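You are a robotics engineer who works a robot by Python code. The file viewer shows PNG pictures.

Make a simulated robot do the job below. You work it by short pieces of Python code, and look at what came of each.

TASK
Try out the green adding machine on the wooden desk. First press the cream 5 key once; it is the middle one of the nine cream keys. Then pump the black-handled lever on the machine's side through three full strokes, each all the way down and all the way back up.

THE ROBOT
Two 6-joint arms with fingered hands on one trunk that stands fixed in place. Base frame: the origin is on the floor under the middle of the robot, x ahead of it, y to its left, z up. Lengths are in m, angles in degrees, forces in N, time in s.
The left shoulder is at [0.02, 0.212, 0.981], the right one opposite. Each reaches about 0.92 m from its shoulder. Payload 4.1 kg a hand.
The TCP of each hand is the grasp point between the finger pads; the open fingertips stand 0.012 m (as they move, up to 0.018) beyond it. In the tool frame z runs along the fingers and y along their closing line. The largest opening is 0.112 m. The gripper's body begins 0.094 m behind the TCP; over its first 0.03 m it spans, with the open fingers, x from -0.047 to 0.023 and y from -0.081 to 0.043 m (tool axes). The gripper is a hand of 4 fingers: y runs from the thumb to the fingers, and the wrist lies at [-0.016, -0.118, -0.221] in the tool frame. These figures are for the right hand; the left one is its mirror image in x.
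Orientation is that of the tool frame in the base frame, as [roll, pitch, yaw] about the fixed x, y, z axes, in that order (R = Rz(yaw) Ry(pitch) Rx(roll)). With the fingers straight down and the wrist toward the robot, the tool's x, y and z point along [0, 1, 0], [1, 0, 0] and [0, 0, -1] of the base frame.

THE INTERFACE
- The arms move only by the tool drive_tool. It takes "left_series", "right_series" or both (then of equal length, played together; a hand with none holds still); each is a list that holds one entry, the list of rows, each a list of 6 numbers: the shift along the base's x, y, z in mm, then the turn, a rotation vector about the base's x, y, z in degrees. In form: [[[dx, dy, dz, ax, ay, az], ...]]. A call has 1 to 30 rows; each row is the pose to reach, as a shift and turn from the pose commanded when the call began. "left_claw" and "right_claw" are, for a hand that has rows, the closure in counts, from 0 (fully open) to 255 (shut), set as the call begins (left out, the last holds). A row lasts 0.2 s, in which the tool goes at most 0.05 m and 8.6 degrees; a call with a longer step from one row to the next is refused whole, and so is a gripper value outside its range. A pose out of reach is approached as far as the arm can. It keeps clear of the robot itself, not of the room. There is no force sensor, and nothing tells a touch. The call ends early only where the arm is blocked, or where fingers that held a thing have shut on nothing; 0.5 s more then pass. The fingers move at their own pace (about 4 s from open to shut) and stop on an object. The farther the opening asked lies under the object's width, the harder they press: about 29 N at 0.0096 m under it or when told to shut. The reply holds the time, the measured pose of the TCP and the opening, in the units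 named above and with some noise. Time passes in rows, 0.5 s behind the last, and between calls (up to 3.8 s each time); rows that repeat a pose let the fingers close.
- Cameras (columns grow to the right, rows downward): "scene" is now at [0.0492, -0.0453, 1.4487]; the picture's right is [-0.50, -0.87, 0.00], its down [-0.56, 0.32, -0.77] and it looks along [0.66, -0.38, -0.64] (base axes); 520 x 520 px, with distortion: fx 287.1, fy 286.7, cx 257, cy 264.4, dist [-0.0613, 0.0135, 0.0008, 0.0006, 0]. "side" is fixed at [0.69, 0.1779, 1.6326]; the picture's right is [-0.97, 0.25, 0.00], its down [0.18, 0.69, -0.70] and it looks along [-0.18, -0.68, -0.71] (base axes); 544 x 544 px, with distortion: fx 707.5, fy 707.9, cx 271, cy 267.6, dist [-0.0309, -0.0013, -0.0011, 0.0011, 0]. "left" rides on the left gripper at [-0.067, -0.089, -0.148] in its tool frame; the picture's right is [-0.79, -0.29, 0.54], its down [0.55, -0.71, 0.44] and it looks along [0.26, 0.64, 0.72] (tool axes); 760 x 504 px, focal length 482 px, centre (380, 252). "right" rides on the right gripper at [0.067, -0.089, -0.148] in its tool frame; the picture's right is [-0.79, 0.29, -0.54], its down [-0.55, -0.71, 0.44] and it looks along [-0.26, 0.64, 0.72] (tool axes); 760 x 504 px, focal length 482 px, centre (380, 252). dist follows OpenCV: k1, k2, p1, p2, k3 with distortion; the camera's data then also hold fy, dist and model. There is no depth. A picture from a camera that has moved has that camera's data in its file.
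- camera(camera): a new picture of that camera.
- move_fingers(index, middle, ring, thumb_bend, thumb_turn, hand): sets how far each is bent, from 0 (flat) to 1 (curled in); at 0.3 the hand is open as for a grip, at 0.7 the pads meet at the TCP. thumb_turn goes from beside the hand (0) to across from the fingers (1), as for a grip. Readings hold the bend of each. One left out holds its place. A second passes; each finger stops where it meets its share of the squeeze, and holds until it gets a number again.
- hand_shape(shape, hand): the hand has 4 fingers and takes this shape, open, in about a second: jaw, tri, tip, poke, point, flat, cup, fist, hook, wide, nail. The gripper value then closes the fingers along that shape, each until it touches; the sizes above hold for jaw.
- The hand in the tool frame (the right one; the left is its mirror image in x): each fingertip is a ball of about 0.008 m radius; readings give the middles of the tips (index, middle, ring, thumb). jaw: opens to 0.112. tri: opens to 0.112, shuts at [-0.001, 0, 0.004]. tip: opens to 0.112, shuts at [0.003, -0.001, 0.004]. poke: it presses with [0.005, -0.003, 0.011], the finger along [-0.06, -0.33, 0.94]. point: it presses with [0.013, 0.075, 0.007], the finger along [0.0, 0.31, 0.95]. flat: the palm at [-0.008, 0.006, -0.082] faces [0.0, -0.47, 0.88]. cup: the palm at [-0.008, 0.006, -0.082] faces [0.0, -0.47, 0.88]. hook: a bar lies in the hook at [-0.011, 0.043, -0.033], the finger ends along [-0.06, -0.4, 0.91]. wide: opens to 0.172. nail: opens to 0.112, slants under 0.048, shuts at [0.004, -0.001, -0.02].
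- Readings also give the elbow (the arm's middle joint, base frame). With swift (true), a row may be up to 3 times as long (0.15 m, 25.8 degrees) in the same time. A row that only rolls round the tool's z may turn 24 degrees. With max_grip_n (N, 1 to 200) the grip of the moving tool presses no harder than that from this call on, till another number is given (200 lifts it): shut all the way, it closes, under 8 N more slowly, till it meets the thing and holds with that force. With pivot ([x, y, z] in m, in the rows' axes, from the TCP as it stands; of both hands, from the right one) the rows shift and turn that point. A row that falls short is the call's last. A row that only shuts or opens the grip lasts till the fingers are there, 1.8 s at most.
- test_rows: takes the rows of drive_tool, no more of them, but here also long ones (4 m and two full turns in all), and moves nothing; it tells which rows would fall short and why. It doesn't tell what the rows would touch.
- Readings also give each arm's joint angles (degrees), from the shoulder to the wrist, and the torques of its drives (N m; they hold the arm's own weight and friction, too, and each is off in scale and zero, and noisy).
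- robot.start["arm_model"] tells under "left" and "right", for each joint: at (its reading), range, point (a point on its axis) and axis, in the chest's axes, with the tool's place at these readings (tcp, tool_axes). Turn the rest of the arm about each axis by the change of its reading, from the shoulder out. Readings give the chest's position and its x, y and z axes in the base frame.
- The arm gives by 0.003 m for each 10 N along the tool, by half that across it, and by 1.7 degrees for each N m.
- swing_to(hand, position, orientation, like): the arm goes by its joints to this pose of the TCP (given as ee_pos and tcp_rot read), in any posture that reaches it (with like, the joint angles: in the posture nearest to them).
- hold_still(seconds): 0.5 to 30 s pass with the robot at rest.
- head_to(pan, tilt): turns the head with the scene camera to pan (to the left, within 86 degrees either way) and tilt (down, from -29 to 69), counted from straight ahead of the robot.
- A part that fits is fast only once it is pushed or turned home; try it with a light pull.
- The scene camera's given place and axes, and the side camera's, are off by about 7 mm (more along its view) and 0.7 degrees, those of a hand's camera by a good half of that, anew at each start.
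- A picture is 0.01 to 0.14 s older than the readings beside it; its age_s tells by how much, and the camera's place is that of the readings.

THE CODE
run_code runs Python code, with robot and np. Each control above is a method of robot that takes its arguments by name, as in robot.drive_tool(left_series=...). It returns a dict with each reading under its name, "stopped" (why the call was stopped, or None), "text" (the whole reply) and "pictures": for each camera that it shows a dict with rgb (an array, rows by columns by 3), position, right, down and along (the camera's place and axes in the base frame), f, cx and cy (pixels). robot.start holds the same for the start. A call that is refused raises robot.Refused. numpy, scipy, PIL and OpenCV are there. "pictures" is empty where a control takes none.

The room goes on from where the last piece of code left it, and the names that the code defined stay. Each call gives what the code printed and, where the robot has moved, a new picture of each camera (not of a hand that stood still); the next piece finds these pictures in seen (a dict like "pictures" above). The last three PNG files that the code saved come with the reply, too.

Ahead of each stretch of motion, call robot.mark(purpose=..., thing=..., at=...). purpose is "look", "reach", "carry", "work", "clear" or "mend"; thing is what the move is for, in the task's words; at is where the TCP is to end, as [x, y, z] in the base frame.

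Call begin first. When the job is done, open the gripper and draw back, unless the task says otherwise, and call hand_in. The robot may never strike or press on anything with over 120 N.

Request:
begin()

```text
The code runs in /workdir/runs/start0.
time_s: 0.0
left_ee_pos: [0.4578, -0.0758, 1.1432]
left_tcp_rot: [179.9, 0.0, 59.7]
left_grip_width: 0.1116
left_shape: jaw
left_bend: [0.3, 0.3, 0.3, 0.3, 0.97]
left_fingertips: [[-0.0119, 0.063, 0.0039], [0.0115, 0.0644, 0.0041], [0.0343, 0.0638, 0.0007], [-0.0001, -0.0645, 0.0022]]
left_joint angles: [-50.4, 24.5, 0.0, 86.5, -30.2, 51.4, 29.9]
left_joint torques: [-3.19, -12.9, -0.48, -6.3, -1.09, -1.15, -0.08]
left_elbow: [0.1387, 0.1877, 1.3339]
right_ee_pos: [0.4186, -0.4768, 1.1461]
right_tcp_rot: [179.9, 0.0, 59.8]
right_grip_width: 0.1114
right_shape: jaw
right_bend: [0.3, 0.3, 0.3, 0.3, 0.97]
right_fingertips: [[0.012, 0.0626, 0.0046], [-0.0111, 0.0641, 0.0038], [-0.0337, 0.0635, -0.0001], [0.0001, -0.0636, 0.0025]]
right_joint angles: [5.0, -4.1, 0.0, 96.5, -39.4, 53.7, 33.3]
right_joint torques: [-1.79, -7.19, 0.26, -8.54, -0.99, -0.97, 0.17]
right_elbow: [0.0277, -0.3417, 1.3342]
chest position: [0.0002, 0.0003, 0.9814]
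chest axes: [[1.0, 0.0, 0.0], [0.0, 1.0, 0.0], [0.0, 0.0, 1.0]]
head pan, tilt: [-29.8, 40.0]
at 0 s; pictures: scene, right, left, side
```

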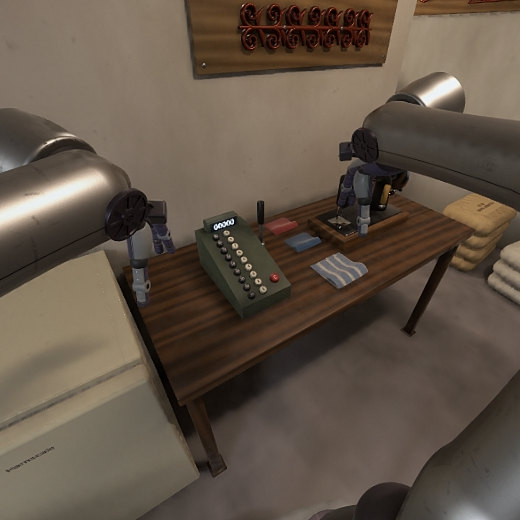

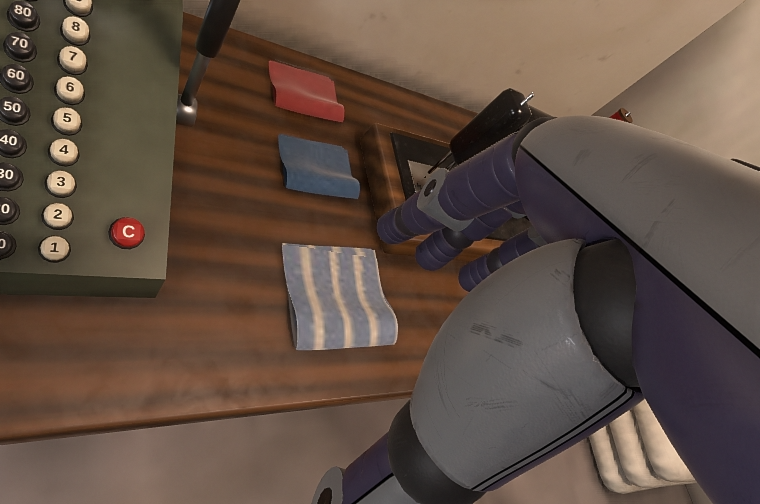

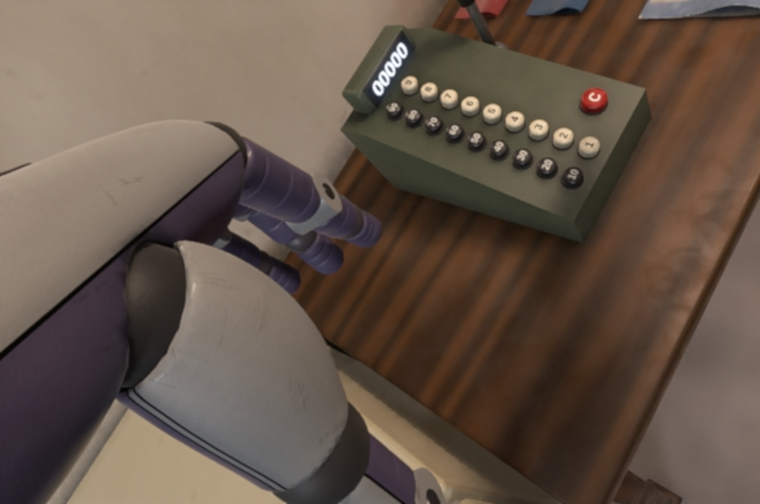

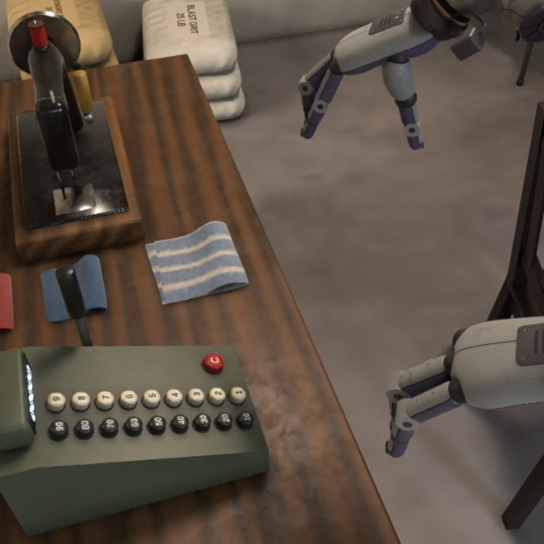

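```python
import numpy as np, cv2, json
from PIL import Image
S=robot.start
print(S.keys())
for k,p in S['pictures'].items():
    print(k,{a:(b if a!='rgb' else b.shape) for a,b in p.items()})
    Image.fromarray(p['rgb']).save(f'start_{k}.png')
print(json.dumps(S['arm_model'],default=lambda x: np.array(x).tolist()))
def crop(p,box,s,name):
    im=Image.fromarray(p['rgb']).crop(box); im=im.resize((im.width*s,im.height*s),Image.BICUBIC); im.save(name)
P0=S['pictures']
crop(P0['scene'],(180,180,320,330),7,'c_scene.png')
crop(P0['side'],(0,240,290,544),4,'c_side.png')
crop(P0['right'],(0,0,300,310),4,'c_right.png')
```

```text
dict_keys(['stopped', 'text', 'time_s', 'left_ee_pos', 'left_tcp_rot', 'left_grip_width', 'left_shape', 'left_bend', 'left_fingertips', 'left_joint angles', 'left_joint torques', 'left_elbow', 'right_ee_pos', 'right_tcp_rot', 'right_grip_width', 'right_shape', 'right_bend', 'right_fingertips', 'right_joint angles', 'right_joint torques', 'right_elbow', 'chest position', 'chest axes', 'head pan, tilt', 'pictures', 'arm_model'])
scene {'position': array([ 0.0492, -0.0453,  1.4487]), 'right': array([-0.4969, -0.8678,  0.    ]), 'down': array([-0.5581,  0.3196, -0.7658]), 'along': array([ 0.6645, -0.3805, -0.6431]), 'f': 287.1, 'cx': 257.0, 'cy': 264.4, 'fy': 286.7, 'dist': array([-0.0613,  0.0135,  0.0008,  0.0006,  0.    ]), 'model': 'radial', 'age_s': 0.093, 'rgb': (520, 520, 3)}
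right {'position': array([ 0.3739, -0.3737,  1.2949]), 'right': array([-0.1513, -0.8299,  0.5369]), 'down': array([-0.8919, -0.1196, -0.4361]), 'along': array([ 0.4261, -0.5448, -0.7222]), 'f': 482.3, 'cx': 380.0, 'cy': 252.0, 'age_s': 0.096, 'rgb': (504, 760, 3)}
left {'position': array([ 0.3467, -0.0864,  1.2903]), 'right': array([-0.646 , -0.5396, -0.5399]), 'down': array([-0.335 ,  0.836 , -0.4347]), 'along': array([ 0.6858, -0.1   , -0.7209]), 'f': 482.3, 'cx': 380.0, 'cy': 252.0, 'age_s': 0.073, 'rgb': (504, 760, 3)}
side {'position': array([0.69  , 0.1779, 1.6326]), 'right': array([-0.968,  0.251,  0.   ]), 'down': array([ 0.1784,  0.6879, -0.7035]), 'along': array([-0.1765, -0.681 , -0.7107]), 'f': 707.5, 'cx': 271.0, 'cy': 267.6, 'fy': 707.9, 'dist': array([-0.0309, -0.0013, -0.0011,  0.0011,  0.    ]), 'model': 'radial', 'age_s': 0.098, 'rgb': (544, 544, 3)}
{"left": {"at": [-50.4, 24.52, 0.0, 86.47, -30.2, 51.38, 29.9], "range": [[-129.0, 129.0], [-84.0, 118.0], [0.0, 0.0], [2.0, 147.0], [-164.0, 164.0], [-115.0, 115.0], [-172.0, 172.0]], "point": [[0.02, 0.1566, -0.1514], [0.02, 0.2119, 0.0], [0.0495, 0.2132, 0.1077], [0.1395, 0.1872, 0.3535], [0.2013, 0.1176, 0.3807], [0.3638, -0.0006, 0.3823], [0.4002, -0.0219, 0.3265]], "axis": [[0.0, 0.3429, 0.9394], [0.7705, 0.5988, -0.2186], [0.0, 0.0, 0.0], [0.7705, 0.5988, -0.2186], [-0.5952, 0.7986, 0.0898], [0.7808, 0.5482, 0.2998], [-0.5201, 0.3042, 0.7981]], "slides": [false, false, false, false, false, false, false], "tcp": [0.4577, -0.0746, 0.1611], "tool_axes": [[0.5042, 0.8636, -0.0006], [0.8636, -0.5042, 0.0009], [0.0004, -0.001, -1.0]]}, "right": {"at": [4.96, -4.13, 0.0, 96.46, -39.38, 53.69, 33.33], "range": [[-129.0, 129.0], [-84.0, 118.0], [0.0, 0.0], [2.0, 147.0], [-164.0, 164.0], [-115.0, 115.0], [-172.0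, 172.0]], "point": [[0.02, -0.1566, -0.1514], [0.02, -0.2119, 0.0], [0.012, -0.2495, 0.1049], [0.0294, -0.3409, 0.3509], [0.1203, -0.3595, 0.3789], [0.3078, -0.4313, 0.3866], [0.3442, -0.4525, 0.3307]], "axis": [[0.0, 0.3429, -0.9394], [0.0865, 0.9359, 0.3416], [0.0, 0.0, 0.0], [0.0865, 0.9359, 0.3416], [0.9954, -0.0673, -0.0678], [0.0412, 0.9428, -0.3308], [0.5201, -0.3029, -0.7986]], "slides": [false, false, false, false, false, false, false], "tcp": [0.4182, -0.4766, 0.1653], "tool_axes": [[0.5032, 0.8642, 0.0], [0.8642, -0.5032, 0.0], [0.0, 0.0, -1.0]]}}
at 0 s; pictures: c_scene.png, c_side.png, c_right.png
```

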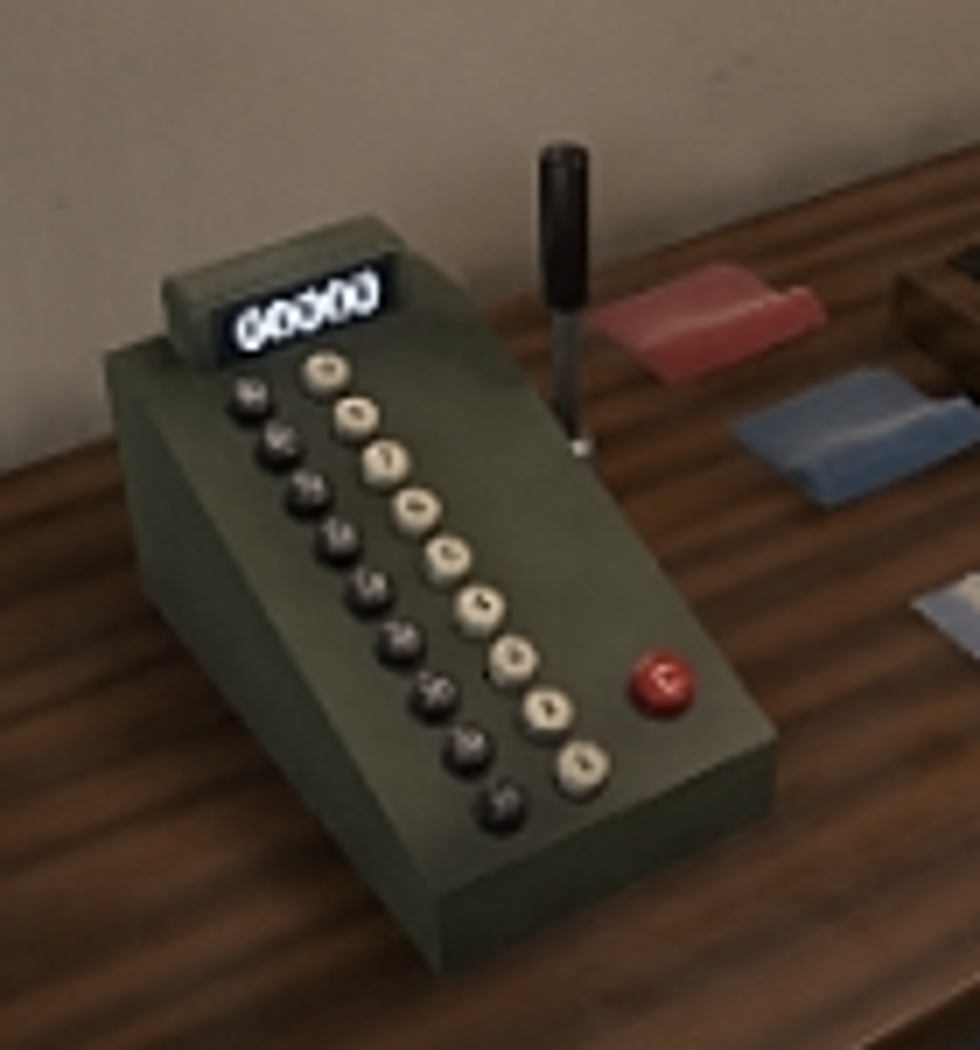

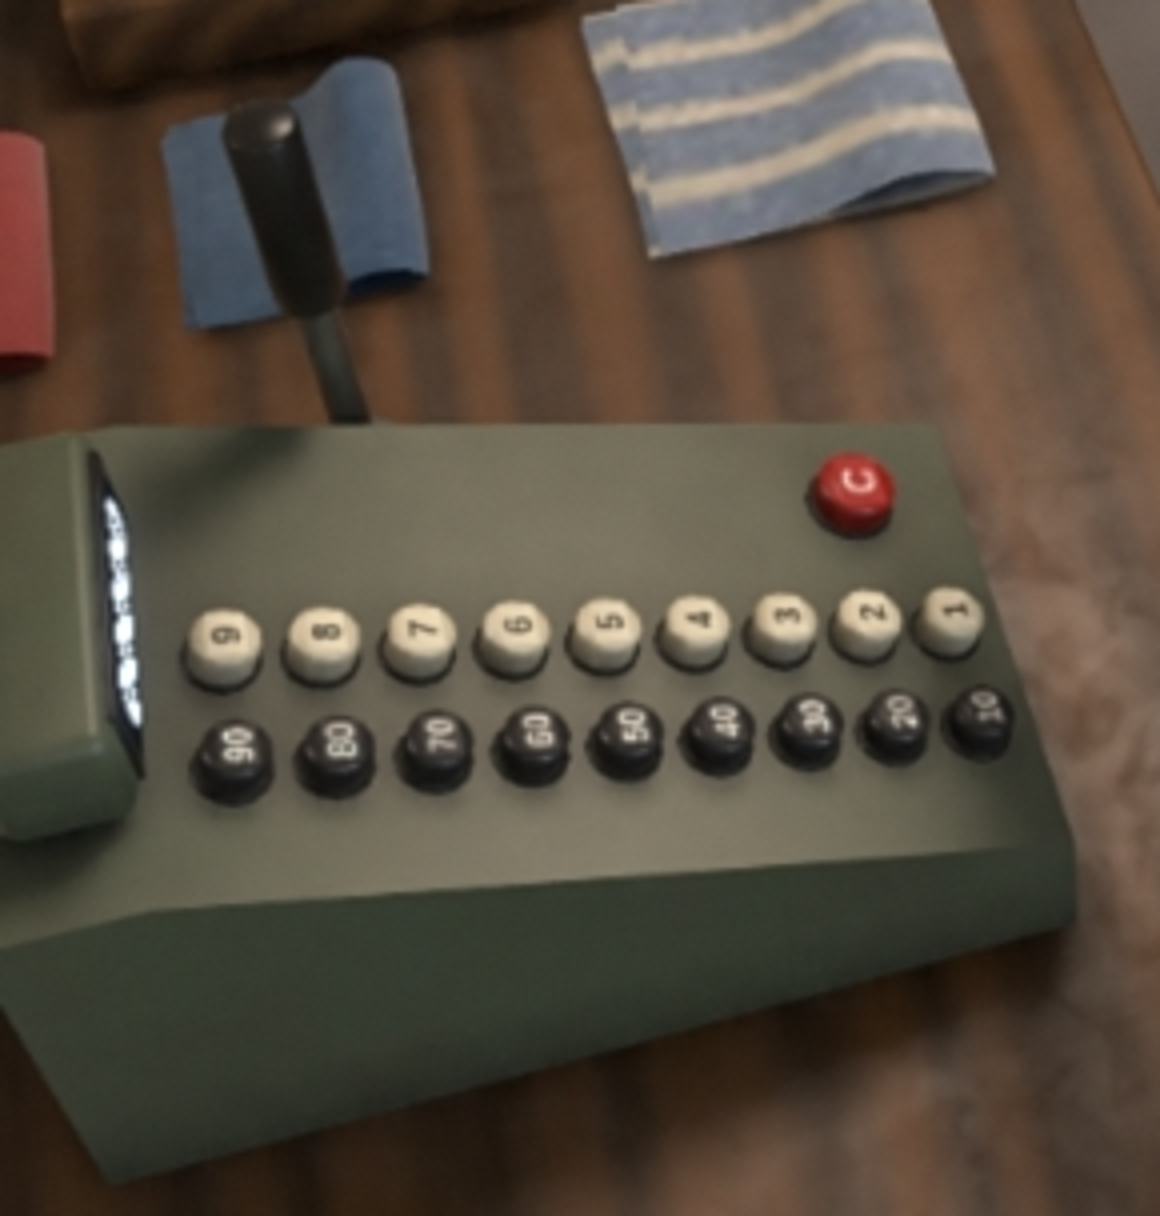

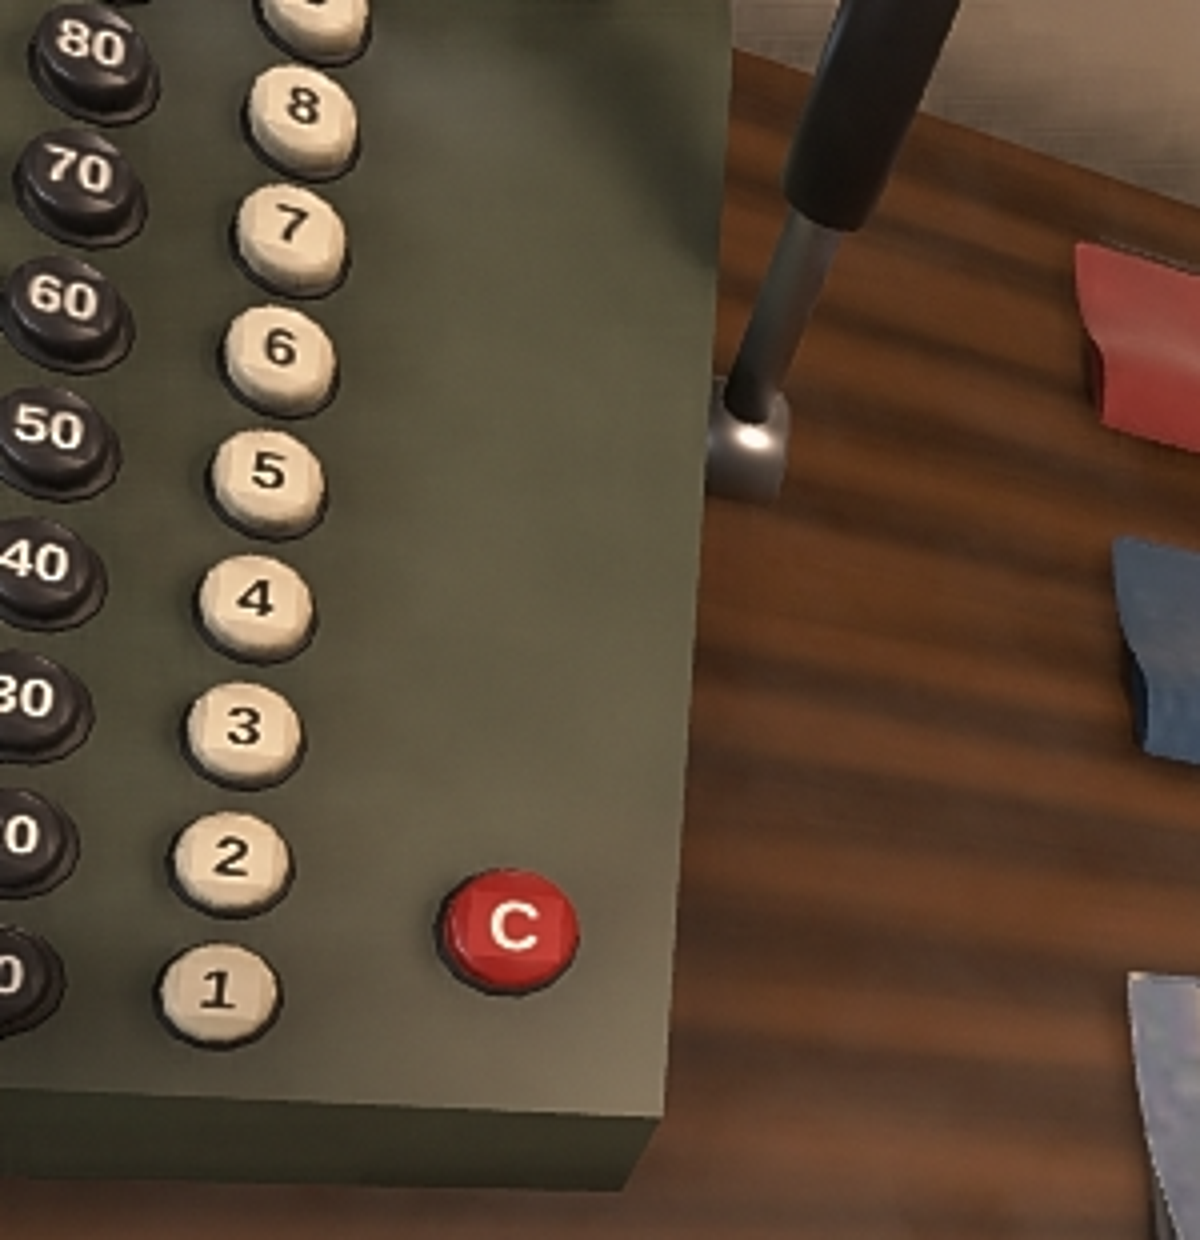

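```python
crop(P0['left'],(330,0,670,260),4,'c_left.png')
crop(P0['scene'],(100,150,500,490),3,'c_scene2.png')
crop(P0['side'],(0,0,544,544),2,'c_side2.png')
```

```text
at 0 s; pictures: c_left.png, c_scene2.png, c_side2.png
```

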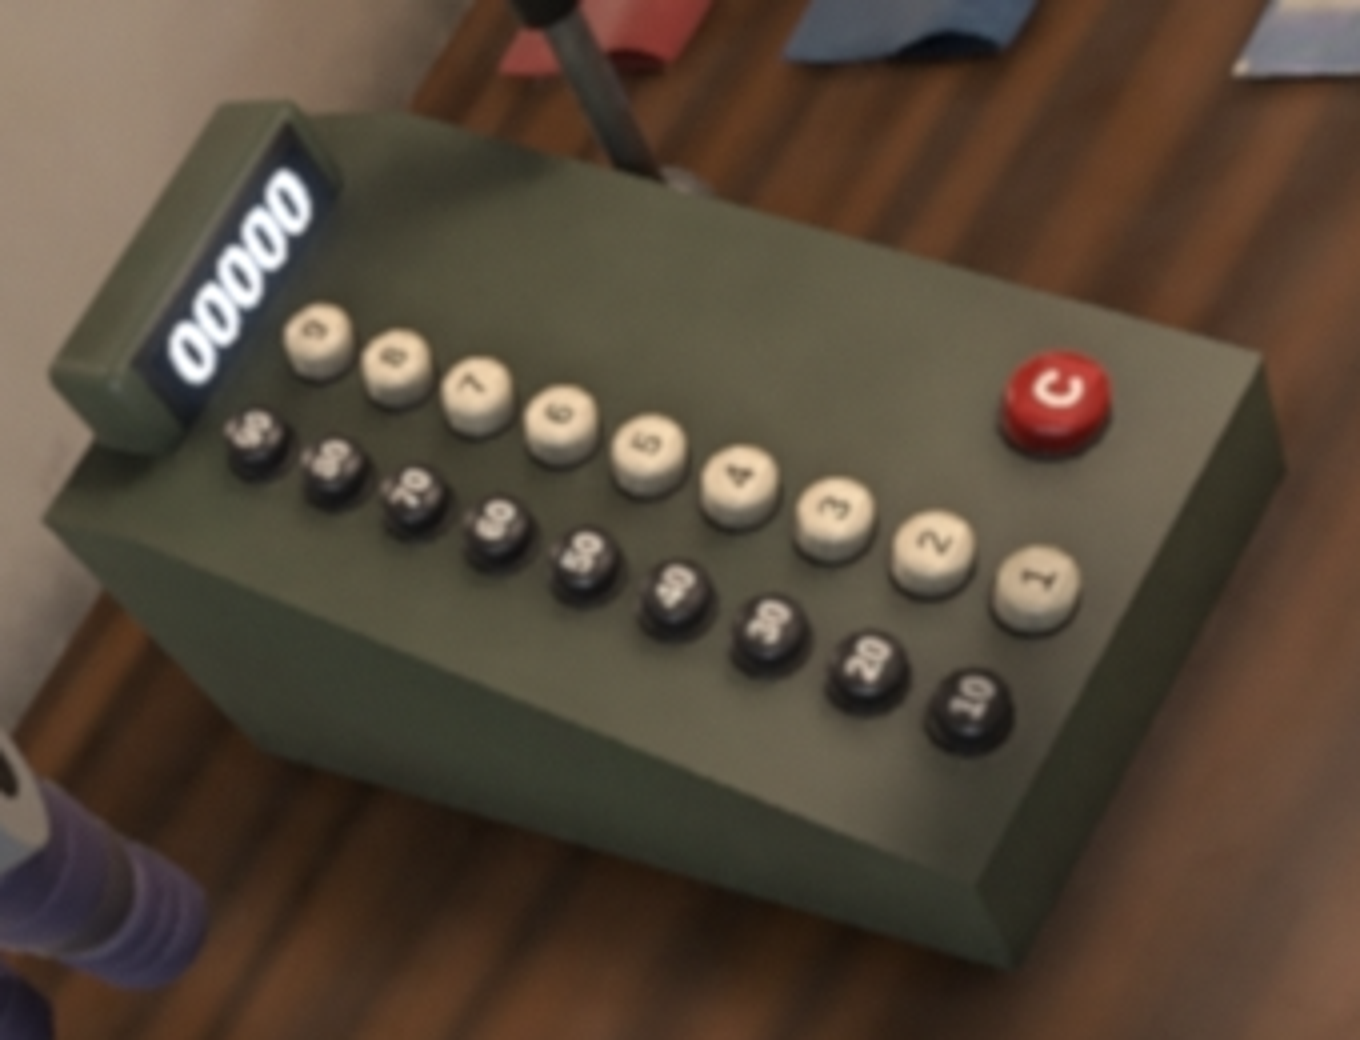

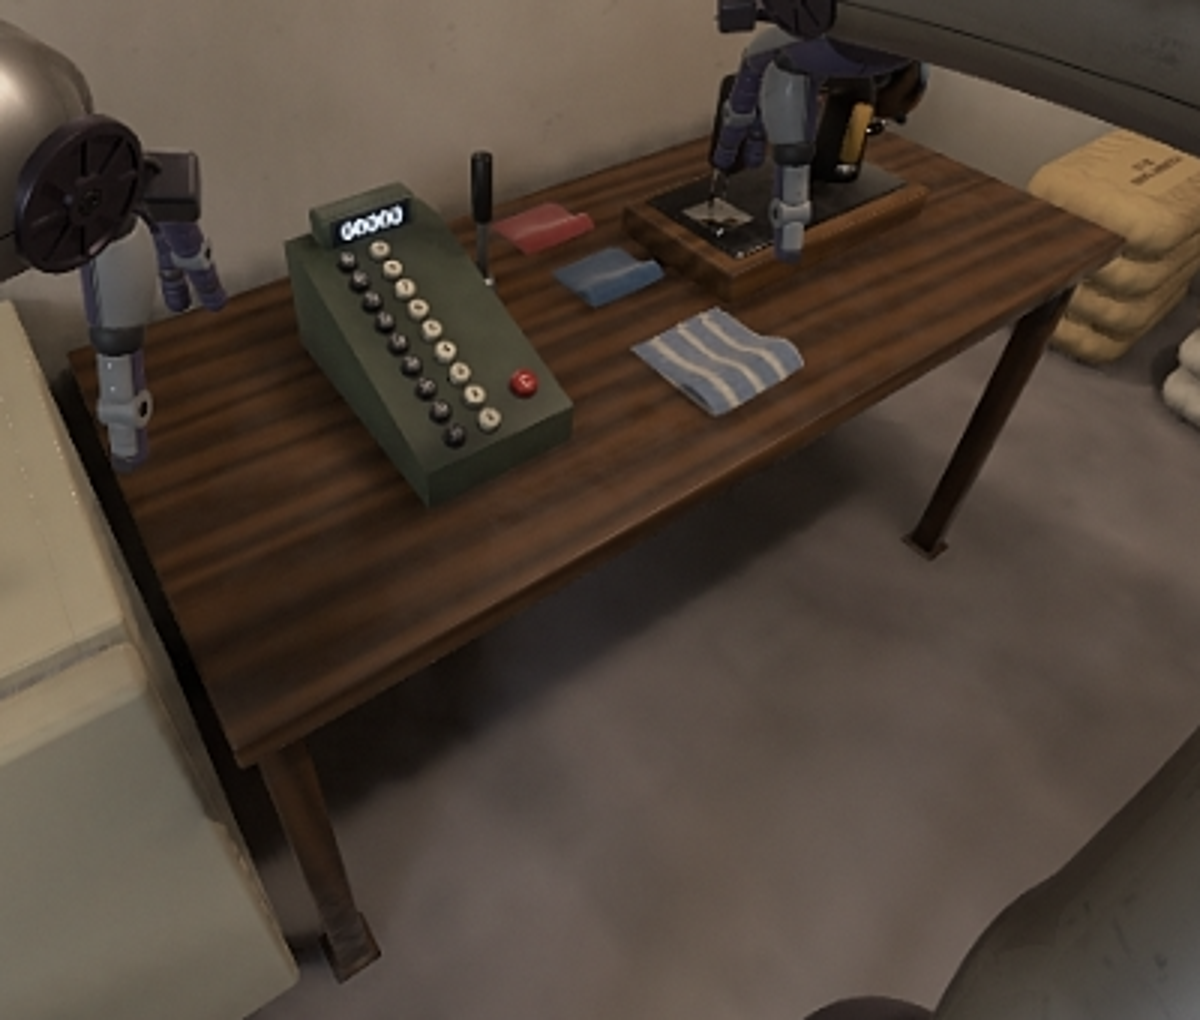

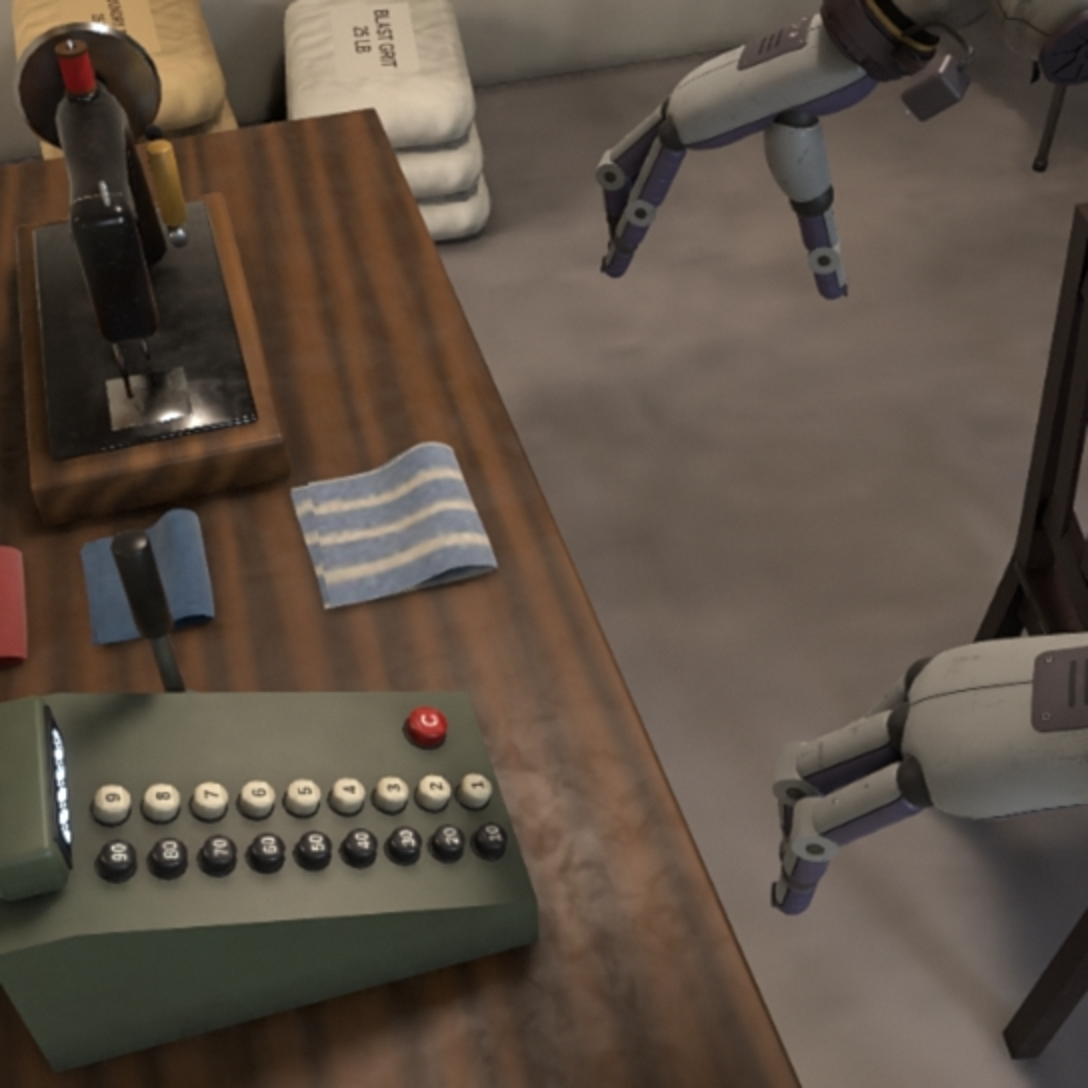

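```python
from scipy.spatial.transform import Rotation as Rot
from scipy.optimize import least_squares
np.set_printoptions(precision=4,suppress=True,linewidth=160)
def camR(p):
    M=np.array([p['right'],p['down'],p['along']]).T
    u,s,vt=np.linalg.svd(M); return u@vt
def cam(p,d=None):
    R=camR(p); t=np.array(p['position'],float)
    if d is not None:
        t=t+R@d[:3]; R=R@Rot.from_rotvec(d[3:]).as_matrix()
    return R,t
def proj(p,X,d=None):
    R,t=cam(p,d); X=np.atleast_2d(X); c=(X-t)@R
    x=c[:,0]/c[:,2]; y=c[:,1]/c[:,2]
    if 'dist' in p:
        k1,k2,p1,p2,k3=p['dist']; r2=x*x+y*y; f=1+k1*r2+k2*r2*r2+k3*r2**3
        x,y=x*f+2*p1*x*y+p2*(r2+2*x*x), y*f+p1*(r2+2*y*y)+2*p2*x*y
    return np.stack([p['f']*x+p['cx'],p.get('fy',p['f'])*y+p['cy']],1)
def ray(p,uv,d=None):
    R,t=cam(p,d)
    K=np.array([[p['f'],0,p['cx']],[0,p.get('fy',p['f']),p['cy']],[0,0,1]])
    n=cv2.undistortPoints(np.array([[uv]],float),K,np.array(p.get('dist',np.zeros(5)),float))[0,0]
    v=R@np.array([n[0],n[1],1]); return t,v/np.linalg.norm(v)
def tri(rays):
    A=np.zeros((3,3));b=np.zeros(3)
    for t,v in rays:
        M=np.eye(3)-np.outer(v,v);A+=M;b+=M@t
    X=np.linalg.solve(A,b); return X,[np.linalg.norm(np.cross(X-t,v)) for t,v in rays]
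def cv(dic,o,s): return {k:(o[0]+v[0]/s,o[1]+v[1]/s) for k,v in dic.items()}
obs={
'right':cv({'8':(303,106),'7':(292,223),'6':(280,346),'5':(268,470),'4':(255,598),'3':(243,726),'2':(231,857),'1':(217,990),'C':(514,926),'80':(90,43),'70':(78,171),'60':(62,298),'50':(47,428),'FRt':(662,1117),'FRb':(624,1190),'cl1':(1129,973)},(0,0),4),
'left':cv({'9':(314,331),'8':(393,357),'7':(474,384),'6':(559,413),'5':(647,443),'4':(739,475),'3':(835,507),'2':(934,541),'1':(1039,577),'C':(1059,386),'90':(252,430),'80':(328,459),'70':(410,488),'60':(494,521),'50':(582,553),'40':(675,586),'30':(769,622),'20':(868,659),'10':(972,697),'FRt':(1260,354),'FRb':(1286,467),'FLt':(978,884),'FLb':(1012,970),'BLt':(44,520),'BLb':(265,750),'cl1':(1234,75)},(330,0),4),
'side':cv({'9':(226,636),'8':(326,632),'7':(423,628),'6':(517,625),'5':(609,621),'4':(699,618),'3':(787,615),'2':(872,611),'1':(955,609),'C':(858,481),'90':(237,745),'80':(341,740),'70':(442,734),'60':(539,730),'50':(633,725),'40':(726,720),'30':(815,716),'20':(903,711),'10':(987,707),'FRt':(935,425),'FLt':(1074,845),'FLb':(1076,920),'BLb':(112,1186),'cl1':(651,257)},(0,240),4),
'scene':cv({'9':(327,369),'8':(357,414),'7':(386,459),'6':(418,506),'5':(449,554),'4':(482,603),'3':(515,656),'2':(549,708),'1':(585,762),'C':(666,682),'FRt':(777,738),'FRb':(773,805),'FLt':(440,895),'FLb':(440,975),'BLt':(104,355),'cl1':(912,603)},(180,180),7)}
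names=sorted({k for o in obs.values() for k in o})
X0={n:tri([ray(P0[c],obs[c][n]) for c in obs if n in obs[c]]) for n in names}
for n in names: print(n,X0[n][0],np.array(X0[n][1])*1000)
cams=list(obs)
sig={'right':(0.0025,0.004),'left':(0.0025,0.004),'side':(0.005,0.008),'scene':(0.005,0.008)}
def res(x):
    D={c:x[6*i:6*i+6] for i,c in enumerate(cams)}; X={n:x[24+3*i:27+3*i] for i,n in enumerate(names)}
    r=[]
    for c in cams:
        ks=list(obs[c]); r+=list(((proj(P0[c],np.array([X[k] for k in ks]),D[c])-np.array([obs[c][k] for k in ks]))/0.4).ravel())
        r+=list(D[c][:3]/sig[c][0])+list(D[c][3:]/sig[c][1])
    return np.array(r)
sol=least_squares(res,np.r_[np.zeros(24),np.concatenate([X0[n][0] for n in names])],loss='soft_l1',x_scale=0.01)
D={c:sol.x[6*i:6*i+6] for i,c in enumerate(cams)}; X={n:sol.x[24+3*i:27+3*i] for i,n in enumerate(names)}
print(sol.cost,D)
for n in names: print(n,X[n])
```

```text
1 [ 0.5963 -0.3697  0.8287] [ 8.7322  8.5528  3.8099 14.4279]
10 [ 0.5934 -0.3183  0.8471] [1.283 1.283]
2 [ 0.6245 -0.3682  0.8395] [ 8.4085  8.5423  3.7055 14.2878]
20 [ 0.6208 -0.3172  0.8566] [1.5058 1.5058]
3 [ 0.6526 -0.3667  0.8498] [ 8.4902  8.2642  3.3026 14.4013]
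30 [ 0.6489 -0.3167  0.8652] [1.5825 1.5825]
4 [ 0.6807 -0.3653  0.8605] [ 8.1003  8.1304  2.9302 14.0749]
40 [ 0.6765 -0.3161  0.8744] [1.651 1.651]
5 [ 0.7089 -0.3639  0.871 ] [ 8.2891  7.9428  2.8294 14.2332]
50 [ 0.7073 -0.3191  0.8799] [3.4483 3.7615 2.4745]
6 [ 0.7369 -0.3625  0.8811] [ 8.3564  7.8878  2.5278 14.4096]
60 [ 0.7352 -0.3179  0.8898] [3.5705 3.9418 2.4781]
7 [ 0.7648 -0.3609  0.8918] [ 8.3773  7.7034  2.5153 14.2668]
70 [ 0.7629 -0.317   0.9   ] [3.5097 3.8929 2.3751]
8 [ 0.7927 -0.3596  0.9016] [ 8.1807  7.8232  2.3575 14.4196]
80 [ 0.7911 -0.3153  0.9101] [3.5552 3.9794 2.2962]
9 [ 0.8217 -0.3606  0.9066] [11.02    3.2802 10.1736]
90 [ 0.8165 -0.3111  0.9219] [2.1901 2.1901]
BLb [ 0.8903 -0.264   0.7692] [1.5894 1.5894]
BLt [ 1.2033 -0.3633  0.6938] [5.6172 5.6172]
C [ 0.6183 -0.4264  0.8348] [ 8.9151  8.8109  4.0914 14.9029]
FLb [ 0.5753 -0.2879  0.7503] [13.1644  4.2551  9.9423]
FLt [ 0.5755 -0.2897  0.8   ] [11.687   3.4945  8.9286]
FRb [ 0.5936 -0.474   0.7424] [ 8.8373  5.3292 13.2887]
FRt [ 0.5842 -0.4663  0.8069] [ 8.7548  9.4254  4.9419 14.2423]
cl1 [ 0.6724 -0.6194  0.7578] [ 9.3836  9.5489  5.133  14.3686]
17.77337209814603 {'right': array([ 0.0001,  0.0007,  0.0009, -0.0016, -0.001 , -0.0019]), 'left': array([ 0.0008,  0.0004, -0.0025,  0.0032,  0.0008, -0.0001]), 'side': array([-0.0016,  0.0015, -0.0012, -0.0015, -0.0059, -0.0014]), 'scene': array([-0.0056, -0.0071,  0.0048,  0.0081, -0.0096,  0.0094])}
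1 [ 0.601  -0.3669  0.8331]
10 [ 0.5993 -0.3266  0.8331]
2 [ 0.6293 -0.3658  0.8432]
20 [ 0.6273 -0.3251  0.8436]
3 [ 0.6575 -0.3645  0.8533]
30 [ 0.6558 -0.3242  0.8531]
4 [ 0.6858 -0.3632  0.8633]
40 [ 0.6838 -0.3232  0.8632]
5 [ 0.7143 -0.362   0.8736]
50 [ 0.7123 -0.3216  0.8734]
6 [ 0.7426 -0.3607  0.8836]
60 [ 0.7405 -0.3203  0.8834]
7 [ 0.7707 -0.3593  0.8941]
70 [ 0.7685 -0.3194  0.8937]
8 [ 0.7988 -0.3581  0.9037]
80 [ 0.797  -0.3177  0.9041]
9 [ 0.8269 -0.3563  0.9141]
90 [ 0.8254 -0.3166  0.9139]
BLb [ 0.901  -0.2689  0.7577]
BLt [ 0.8691 -0.259   0.9308]
C [ 0.623  -0.4234  0.8398]
FLb [ 0.5809 -0.2814  0.7635]
FLt [ 0.5808 -0.2841  0.8104]
FRb [ 0.5889 -0.4636  0.7617]
FRt [ 0.5889 -0.4629  0.8123]
cl1 [ 0.6772 -0.6153  0.7624]
at 0 s; pictures: none, as the robot has not moved
```

```python
def cropg(p,box,s,name,g=0.6):
    a=(255*(p['rgb']/255.)**g).astype(np.uint8)
    im=Image.fromarray(a).crop(box); im=im.resize((im.width*s,im.height*s),Image.BICUBIC)
    if name: im.save(name)
    return im
cropg(P0['right'],(150,0,270,140),8,'l_right.png')
a=cropg(P0['side'],(40,255,110,355),10,None); b=cropg(P0['scene'],(245,195,280,255),16,None)
im=Image.new('RGB',(1260,1000)); im.paste(a,(0,0)); im.paste(b,(700,0)); im.save('l_side_scene.png')
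cropg(P0['left'],(440,0,530,60),10,'l_left.png')
```

```text
at 0 s; pictures: l_right.png, l_side_scene.png, l_left.png
```

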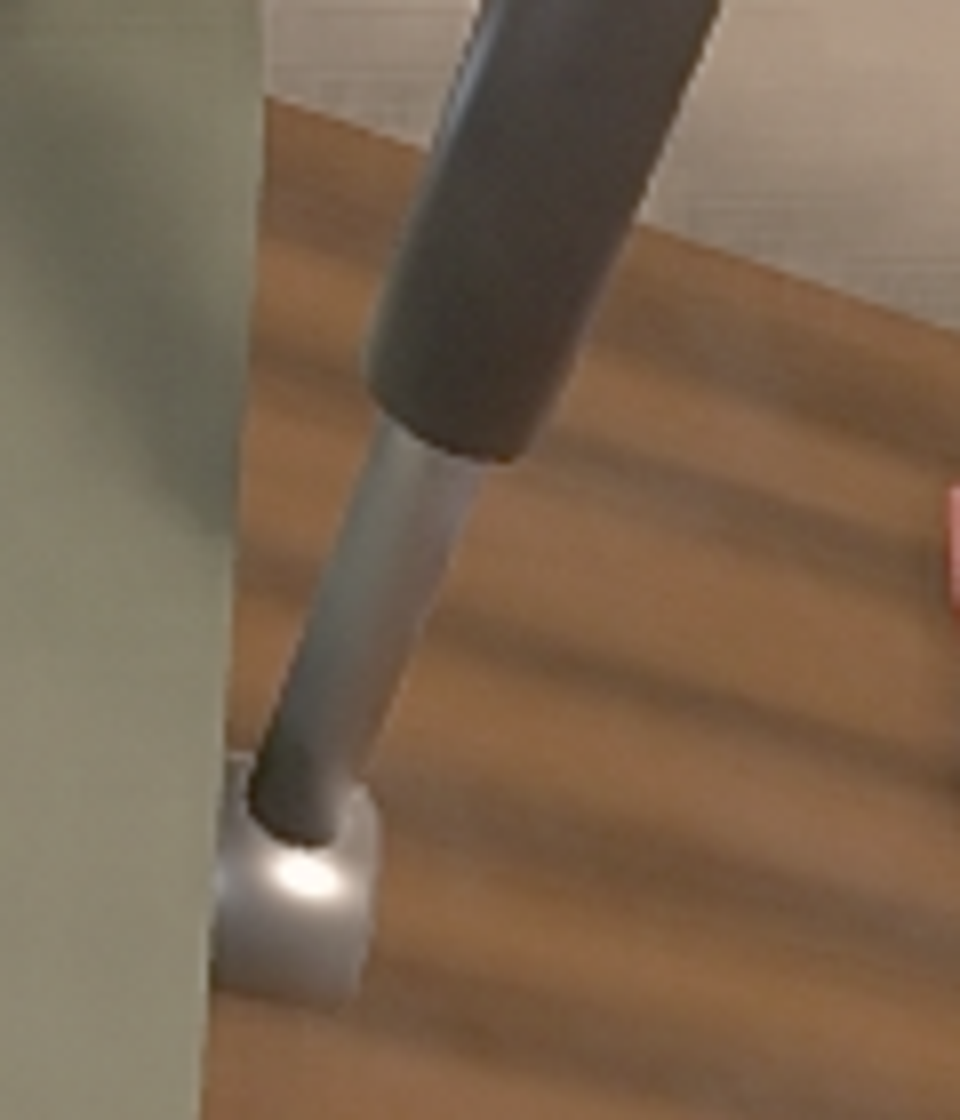

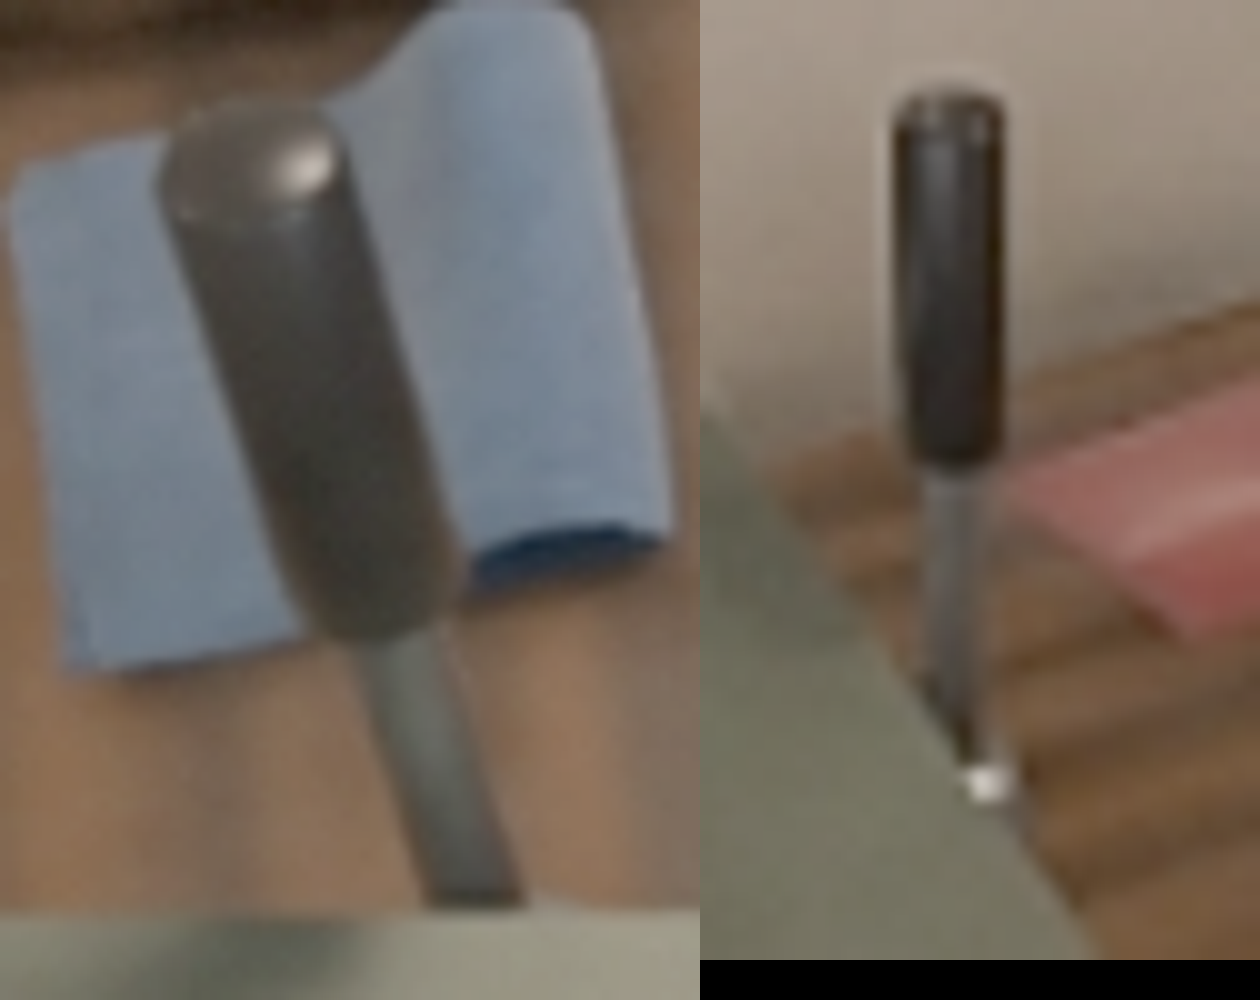

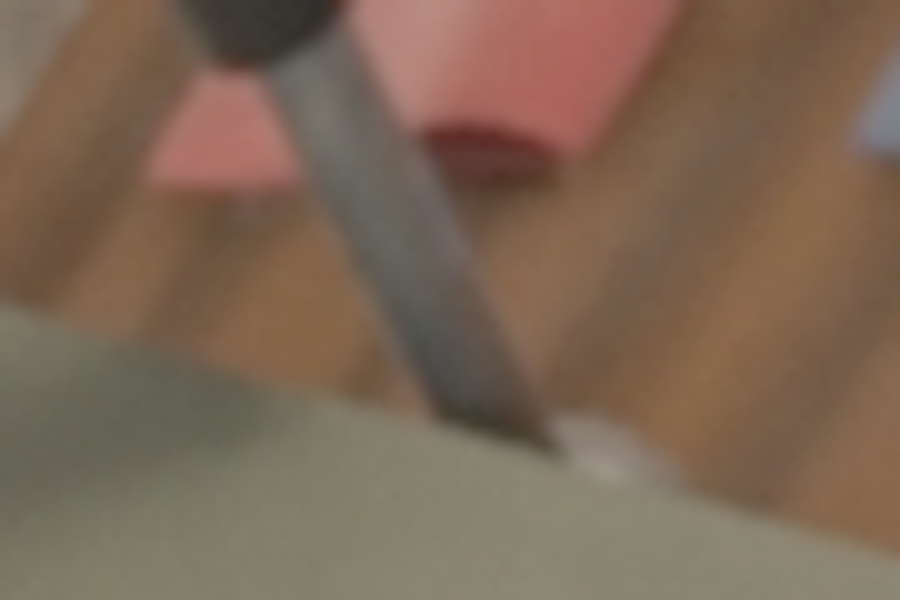

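```python
def L(pts,o,s): return [(o[0]+u/s,o[1]+v/s) for u,v in pts]
rod={'right':L([(382,425),(255,765),(485,470),(357,775),(318,597),(422,620)],(150,0),8),
'side':L([(352,660),(424,900),(445,625),(527,900)],(40,255),10),
'scene':L([(222,500),(284,500),(224,660),(284,660)],(245,195),16),
'left':L([(265,85),(425,400),(352,35),(550,425)],(440,0),10)}
hand={'right':L([(478,0),(722,0),(370,335),(575,350)],(150,0),8),
'side':L([(160,200),(352,160),(280,580),(462,540)],(40,255),10),
'scene':L([(192,130),(306,130),(200,430),(305,430)],(245,195),16)}
def ld(t,v,a,b):
    n=np.cross(v,b-a); n/=np.linalg.norm(n); return abs((t-a)@n)
def r2(x):
    a=np.r_[x[0:2],0.85]; b=np.r_[x[2:4],1.0]; r=[]
    for c in rod:
        for uv in rod[c]: r.append(ld(*ray(P0[c],uv,D[c]),a,b)-x[4])
    for c in hand:
        for uv in hand[c]: r.append(ld(*ray(P0[c],uv,D[c]),a,b)-x[5])
    return np.array(r)*1000
top,e=tri([ray(P0['side'],(40+25.4,255+16.3),D['side']),ray(P0['scene'],(245+249/16,195+108/16),D['scene'])]);print('top',top,e)
bot,e=tri([ray(P0['side'],(40+37.5,255+58.5),D['side']),ray(P0['scene'],(245+253/16,195+452/16),D['scene']),ray(P0['right'],(150+455/8,405/8),D['right'])]);print('bot',bot,e)
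u=(top-bot); a0=bot+u*(0.85-bot[2])/u[2]; b0=bot+u*(1-bot[2])/u[2]
s2=least_squares(r2,np.r_[a0[:2],b0[:2],0.008,0.013]); print(s2.x,s2.fun)
a=np.r_[s2.x[0:2],0.85]; b=np.r_[s2.x[2:4],1.0]; u=(b-a)/np.linalg.norm(b-a)
print('dir',u,np.degrees(np.arccos(u[2])))
for uv in [(150+275/8,872/8),(150+295/8,805/8)]:
    print(tri([(a,u),ray(P0['right'],uv,D['right'])]))
K=np.array([X[str(i)] for i in range(1,10)]); K2=np.array([X[str(i*10)] for i in range(1,10)])
dk=np.polyfit(np.arange(9),(K+K2)/2,1)[0]; print(dk,np.linalg.norm(dk),np.degrees(np.arctan2(dk[1],dk[0])),np.degrees(np.arcsin(dk[2]/np.linalg.norm(dk))), (K2-K).mean(0))
```

```text
top [ 0.7896 -0.4676  1.0166] [np.float64(0.0007195681093846475), np.float64(0.0007195681093846696)]
bot [ 0.7908 -0.47    0.9344] [np.float64(0.000161725252547532), np.float64(0.0006759280043454884), np.float64(0.0006122400602042611)]
[ 0.7898 -0.4691  0.7904 -0.4692  0.0064  0.0115] [-0.4039  0.1285  0.6029 -0.429  -0.1744  0.111  -0.2534  0.2355  0.1786  0.1126  0.6233 -0.0208  0.6074 -0.0997 -0.5885 -0.349  -0.4394  0.1584  0.0048
  0.6211 -0.8651  0.0021 -0.0559  0.3314  0.2078  0.2075  0.6925 -0.5008 -0.0003 -0.6452]
dir [ 0.0036 -0.0008  1.    ] 0.21257252262285964
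(array([ 0.7897, -0.4694,  0.8433]), [np.float64(0.0002892081336925434), np.float64(0.00028920813369241386)])
(array([ 0.7898, -0.4691,  0.8574]), [np.float64(1.8235539796231667e-05), np.float64(1.8235539796192192e-05)])
[0.0283 0.0013 0.0101] 0.0300385322315825 2.5865744680522975 19.672545734520877 [-0.0019  0.0402 -0.0001]
at 0 s; pictures: none, as the robot has not moved
```

```python
AM=S['arm_model']['right']; CH=np.array(S['chest position'])
def fk(q,full=False):
    R=np.eye(3); t=np.zeros(3); pts=[];axs=[]
    for i in range(7):
        ax=np.array(AM['axis'][i],float); p=np.array(AM['point'][i],float)
        pts.append(R@p+t+CH); 
        if np.linalg.norm(ax)<.5: axs.append(np.zeros(3)); continue
        ax/=np.linalg.norm(ax); axs.append(R@ax)
        Ri=Rot.from_rotvec(ax*np.radians(q[i]-AM['at'][i])).as_matrix()
        t=R@(p-Ri@p)+t; R=R@Ri
    T=np.array(AM['tool_axes']).T; uu,_,vt=np.linalg.svd(T); T=uu@vt
    out=(R@np.array(AM['tcp'])+t+CH,R@T)
    return out+(np.array(pts),np.array(axs)) if full else out
idx=[0,1,3,4,5,6]
def ik(p,R,q0):
    def f(x):
        q=np.zeros(7);q[idx]=x; pp,RR=fk(q)
        return np.r_[(pp-p)*1000,np.degrees(Rot.from_matrix(RR@R.T).as_rotvec())*3]
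    rg=np.array(AM['range'])[idx]
    s=least_squares(f,np.array(q0)[idx],bounds=(rg[:,0],rg[:,1])); q=np.zeros(7);q[idx]=s.x
    return q,np.linalg.norm(s.fun)
yaw=np.radians(2.6); ex=np.array([np.cos(yaw),np.sin(yaw),0]); ey=np.array([-np.sin(yaw),np.cos(yaw),0]); ez=np.array([0,0,1.])
def Rtool(tilt,yw=0):
    t=np.radians(tilt); z=ex*np.sin(t)-ez*np.cos(t); y=ex*np.cos(t)+ez*np.sin(t)
    return Rot.from_euler('z',yw,degrees=True).as_matrix()@np.array([np.cross(y,z),y,z]).T
hub=np.array([0.790,-0.4692,0.842])
def lev(th,r): t=np.radians(th); return hub+r*(ez*np.cos(t)-ex*np.sin(t))
q0=np.array(S['right_joint angles'])
nk=-ex*np.sin(np.radians(19.7))+ez*np.cos(np.radians(19.7))
tip=np.array([0.005,-0.003,0.011])
for tl in (15,20,25,30):
  for yw in (0,-15):
    R=Rtool(tl,yw); q,e=ik(X['5']-R@tip,R,q0); print('key',tl,yw,q.round(1),round(e,2))
for tl in (15,20,25,30,35):
  for yw in (0,-15):
    R=Rtool(tl,yw); q,e=ik(lev(0,0.15),R,q0); print('lev',tl,yw,q.round(1),round(e,2))
q=q0
for th in range(0,91,10):
    R=Rtool(28+0.4*th); q,e=ik(lev(th,0.15),R,q); print(th,lev(th,.15),q.round(1),round(e,2),fk(q,True)[2][3])
# desk edges
def onz(c,uv,z):
    t,v=ray(P0[c],uv,D[c]); return t+v*(z-t[2])/v[2]
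print(onz('side',(187.5,55),.76),onz('side',(400,540),.76),onz('right',(183,12),.76))
```

```text
key 15 0 [  9.5  41.9   0.   82.5 -25.3   3.    2.1] 4.77
key 15 -15 [  15.7   40.5    0.    91.7 -140.3   13.4  123.2] 0.0
key 20 0 [  9.5  41.2   0.   81.3   8.   -1.  -31.3] 1.55
key 20 -15 [  17.6   40.2    0.    92.6 -161.5   16.7  142.9] 0.0
key 25 0 [ 10.2  40.3   0.   90.2  -8.5 -13.5 -15.4] 0.0
key 25 -15 [  7.4  40.9   0.   81.6  53.5 -16.2 -68.2] 0.0
key 30 0 [ 11.3  40.3   0.   95.1 -12.7 -23.4 -12.1] 0.0
key 30 -15 [  6.1  41.    0.   89.9  30.3 -26.3 -44.1] 0.0
lev 15 0 [  24.6   60.1    0.    18.9 -164.   -44.4  137. ] 17.04
lev 15 -15 [  9.1  61.2   0.   18.1 -20.8  43.5   0.8] 5.52
lev 20 0 [  24.9   61.2    0.    17.5 -161.7  -43.7  135.3] 5.92
lev 20 -15 [  9.9  53.    0.   39.6 -27.1  27.5   8.6] 0.0
lev 25 0 [  25.3   53.9    0.    38.4 -147.8  -29.8  120.7] 0.0
lev 25 -15 [ 12.5  47.1   0.   59.8 -56.8  10.   38.6] 0.0
lev 30 0 [  23.6   48.3    0.    57.9 -112.9  -17.8   85.3] 0.0
lev 30 -15 [  21.7   46.4    0.    58.8 -157.6   -3.1  136.4] 3.28
lev 35 0 [ 20.9  46.3   0.   66.  -77.1 -16.6  50.1] 0.0
lev 35 -15 [ 13.1  45.2   0.   57.9  23.4  -2.7 -42.4] 12.59
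0 [ 0.79   -0.4692  0.992 ] [  24.7   50.1    0.    51.3 -129.5  -21.4  101.9] 0.0 [ 0.3008 -0.405   1.1354]
10 [ 0.764  -0.4704  0.9897] [ 21.5  42.    0.   72.8 -77.7 -15.7  49.9] 0.0 [ 0.2771 -0.3932  1.1836]
20 [ 0.7387 -0.4715  0.983 ] [ 21.2  38.1   0.   82.5 -53.5 -21.1  25.4] 0.0 [ 0.2609 -0.392   1.2037]
30 [ 0.7151 -0.4726  0.9719] [ 22.6  35.8   0.   90.6 -43.5 -29.7  14. ] 0.0 [ 0.2485 -0.397   1.2124]
40 [ 0.6937 -0.4736  0.9569] [ 24.7  35.2   0.   97.6 -39.2 -39.4   7.8] 0.0 [ 0.242  -0.4045  1.2126]
50 [ 0.6752 -0.4744  0.9384] [ 27.1  36.1   0.  103.  -37.6 -49.5   3.5] 0.0 [ 0.2415 -0.4138  1.205 ]
60 [ 0.6602 -0.4751  0.917 ] [ 29.6  38.5   0.  106.8 -37.6 -59.4   0.3] 0.0 [ 0.2465 -0.4245  1.1895]
70 [ 0.6492 -0.4756  0.8933] [ 32.   42.3   0.  108.7 -38.5 -68.6  -2.5] 0.0 [ 0.2555 -0.4357  1.1666]
80 [ 0.6424 -0.4759  0.868 ] [ 34.1  47.2   0.  108.6 -40.  -76.9  -4.8] 0.0 [ 0.2666 -0.4461  1.1367]
90 [ 0.6402 -0.476   0.842 ] [ 35.9  52.9   0.  106.5 -41.7 -84.   -6.5] 0.0 [ 0.2784 -0.4542  1.1012]
[ 0.5016 -1.423   0.76  ] [ 0.4444 -0.1479  0.76  ] [ 1.0569 -0.4811  0.76  ]
at 0 s; pictures: none, as the robot has not moved
```

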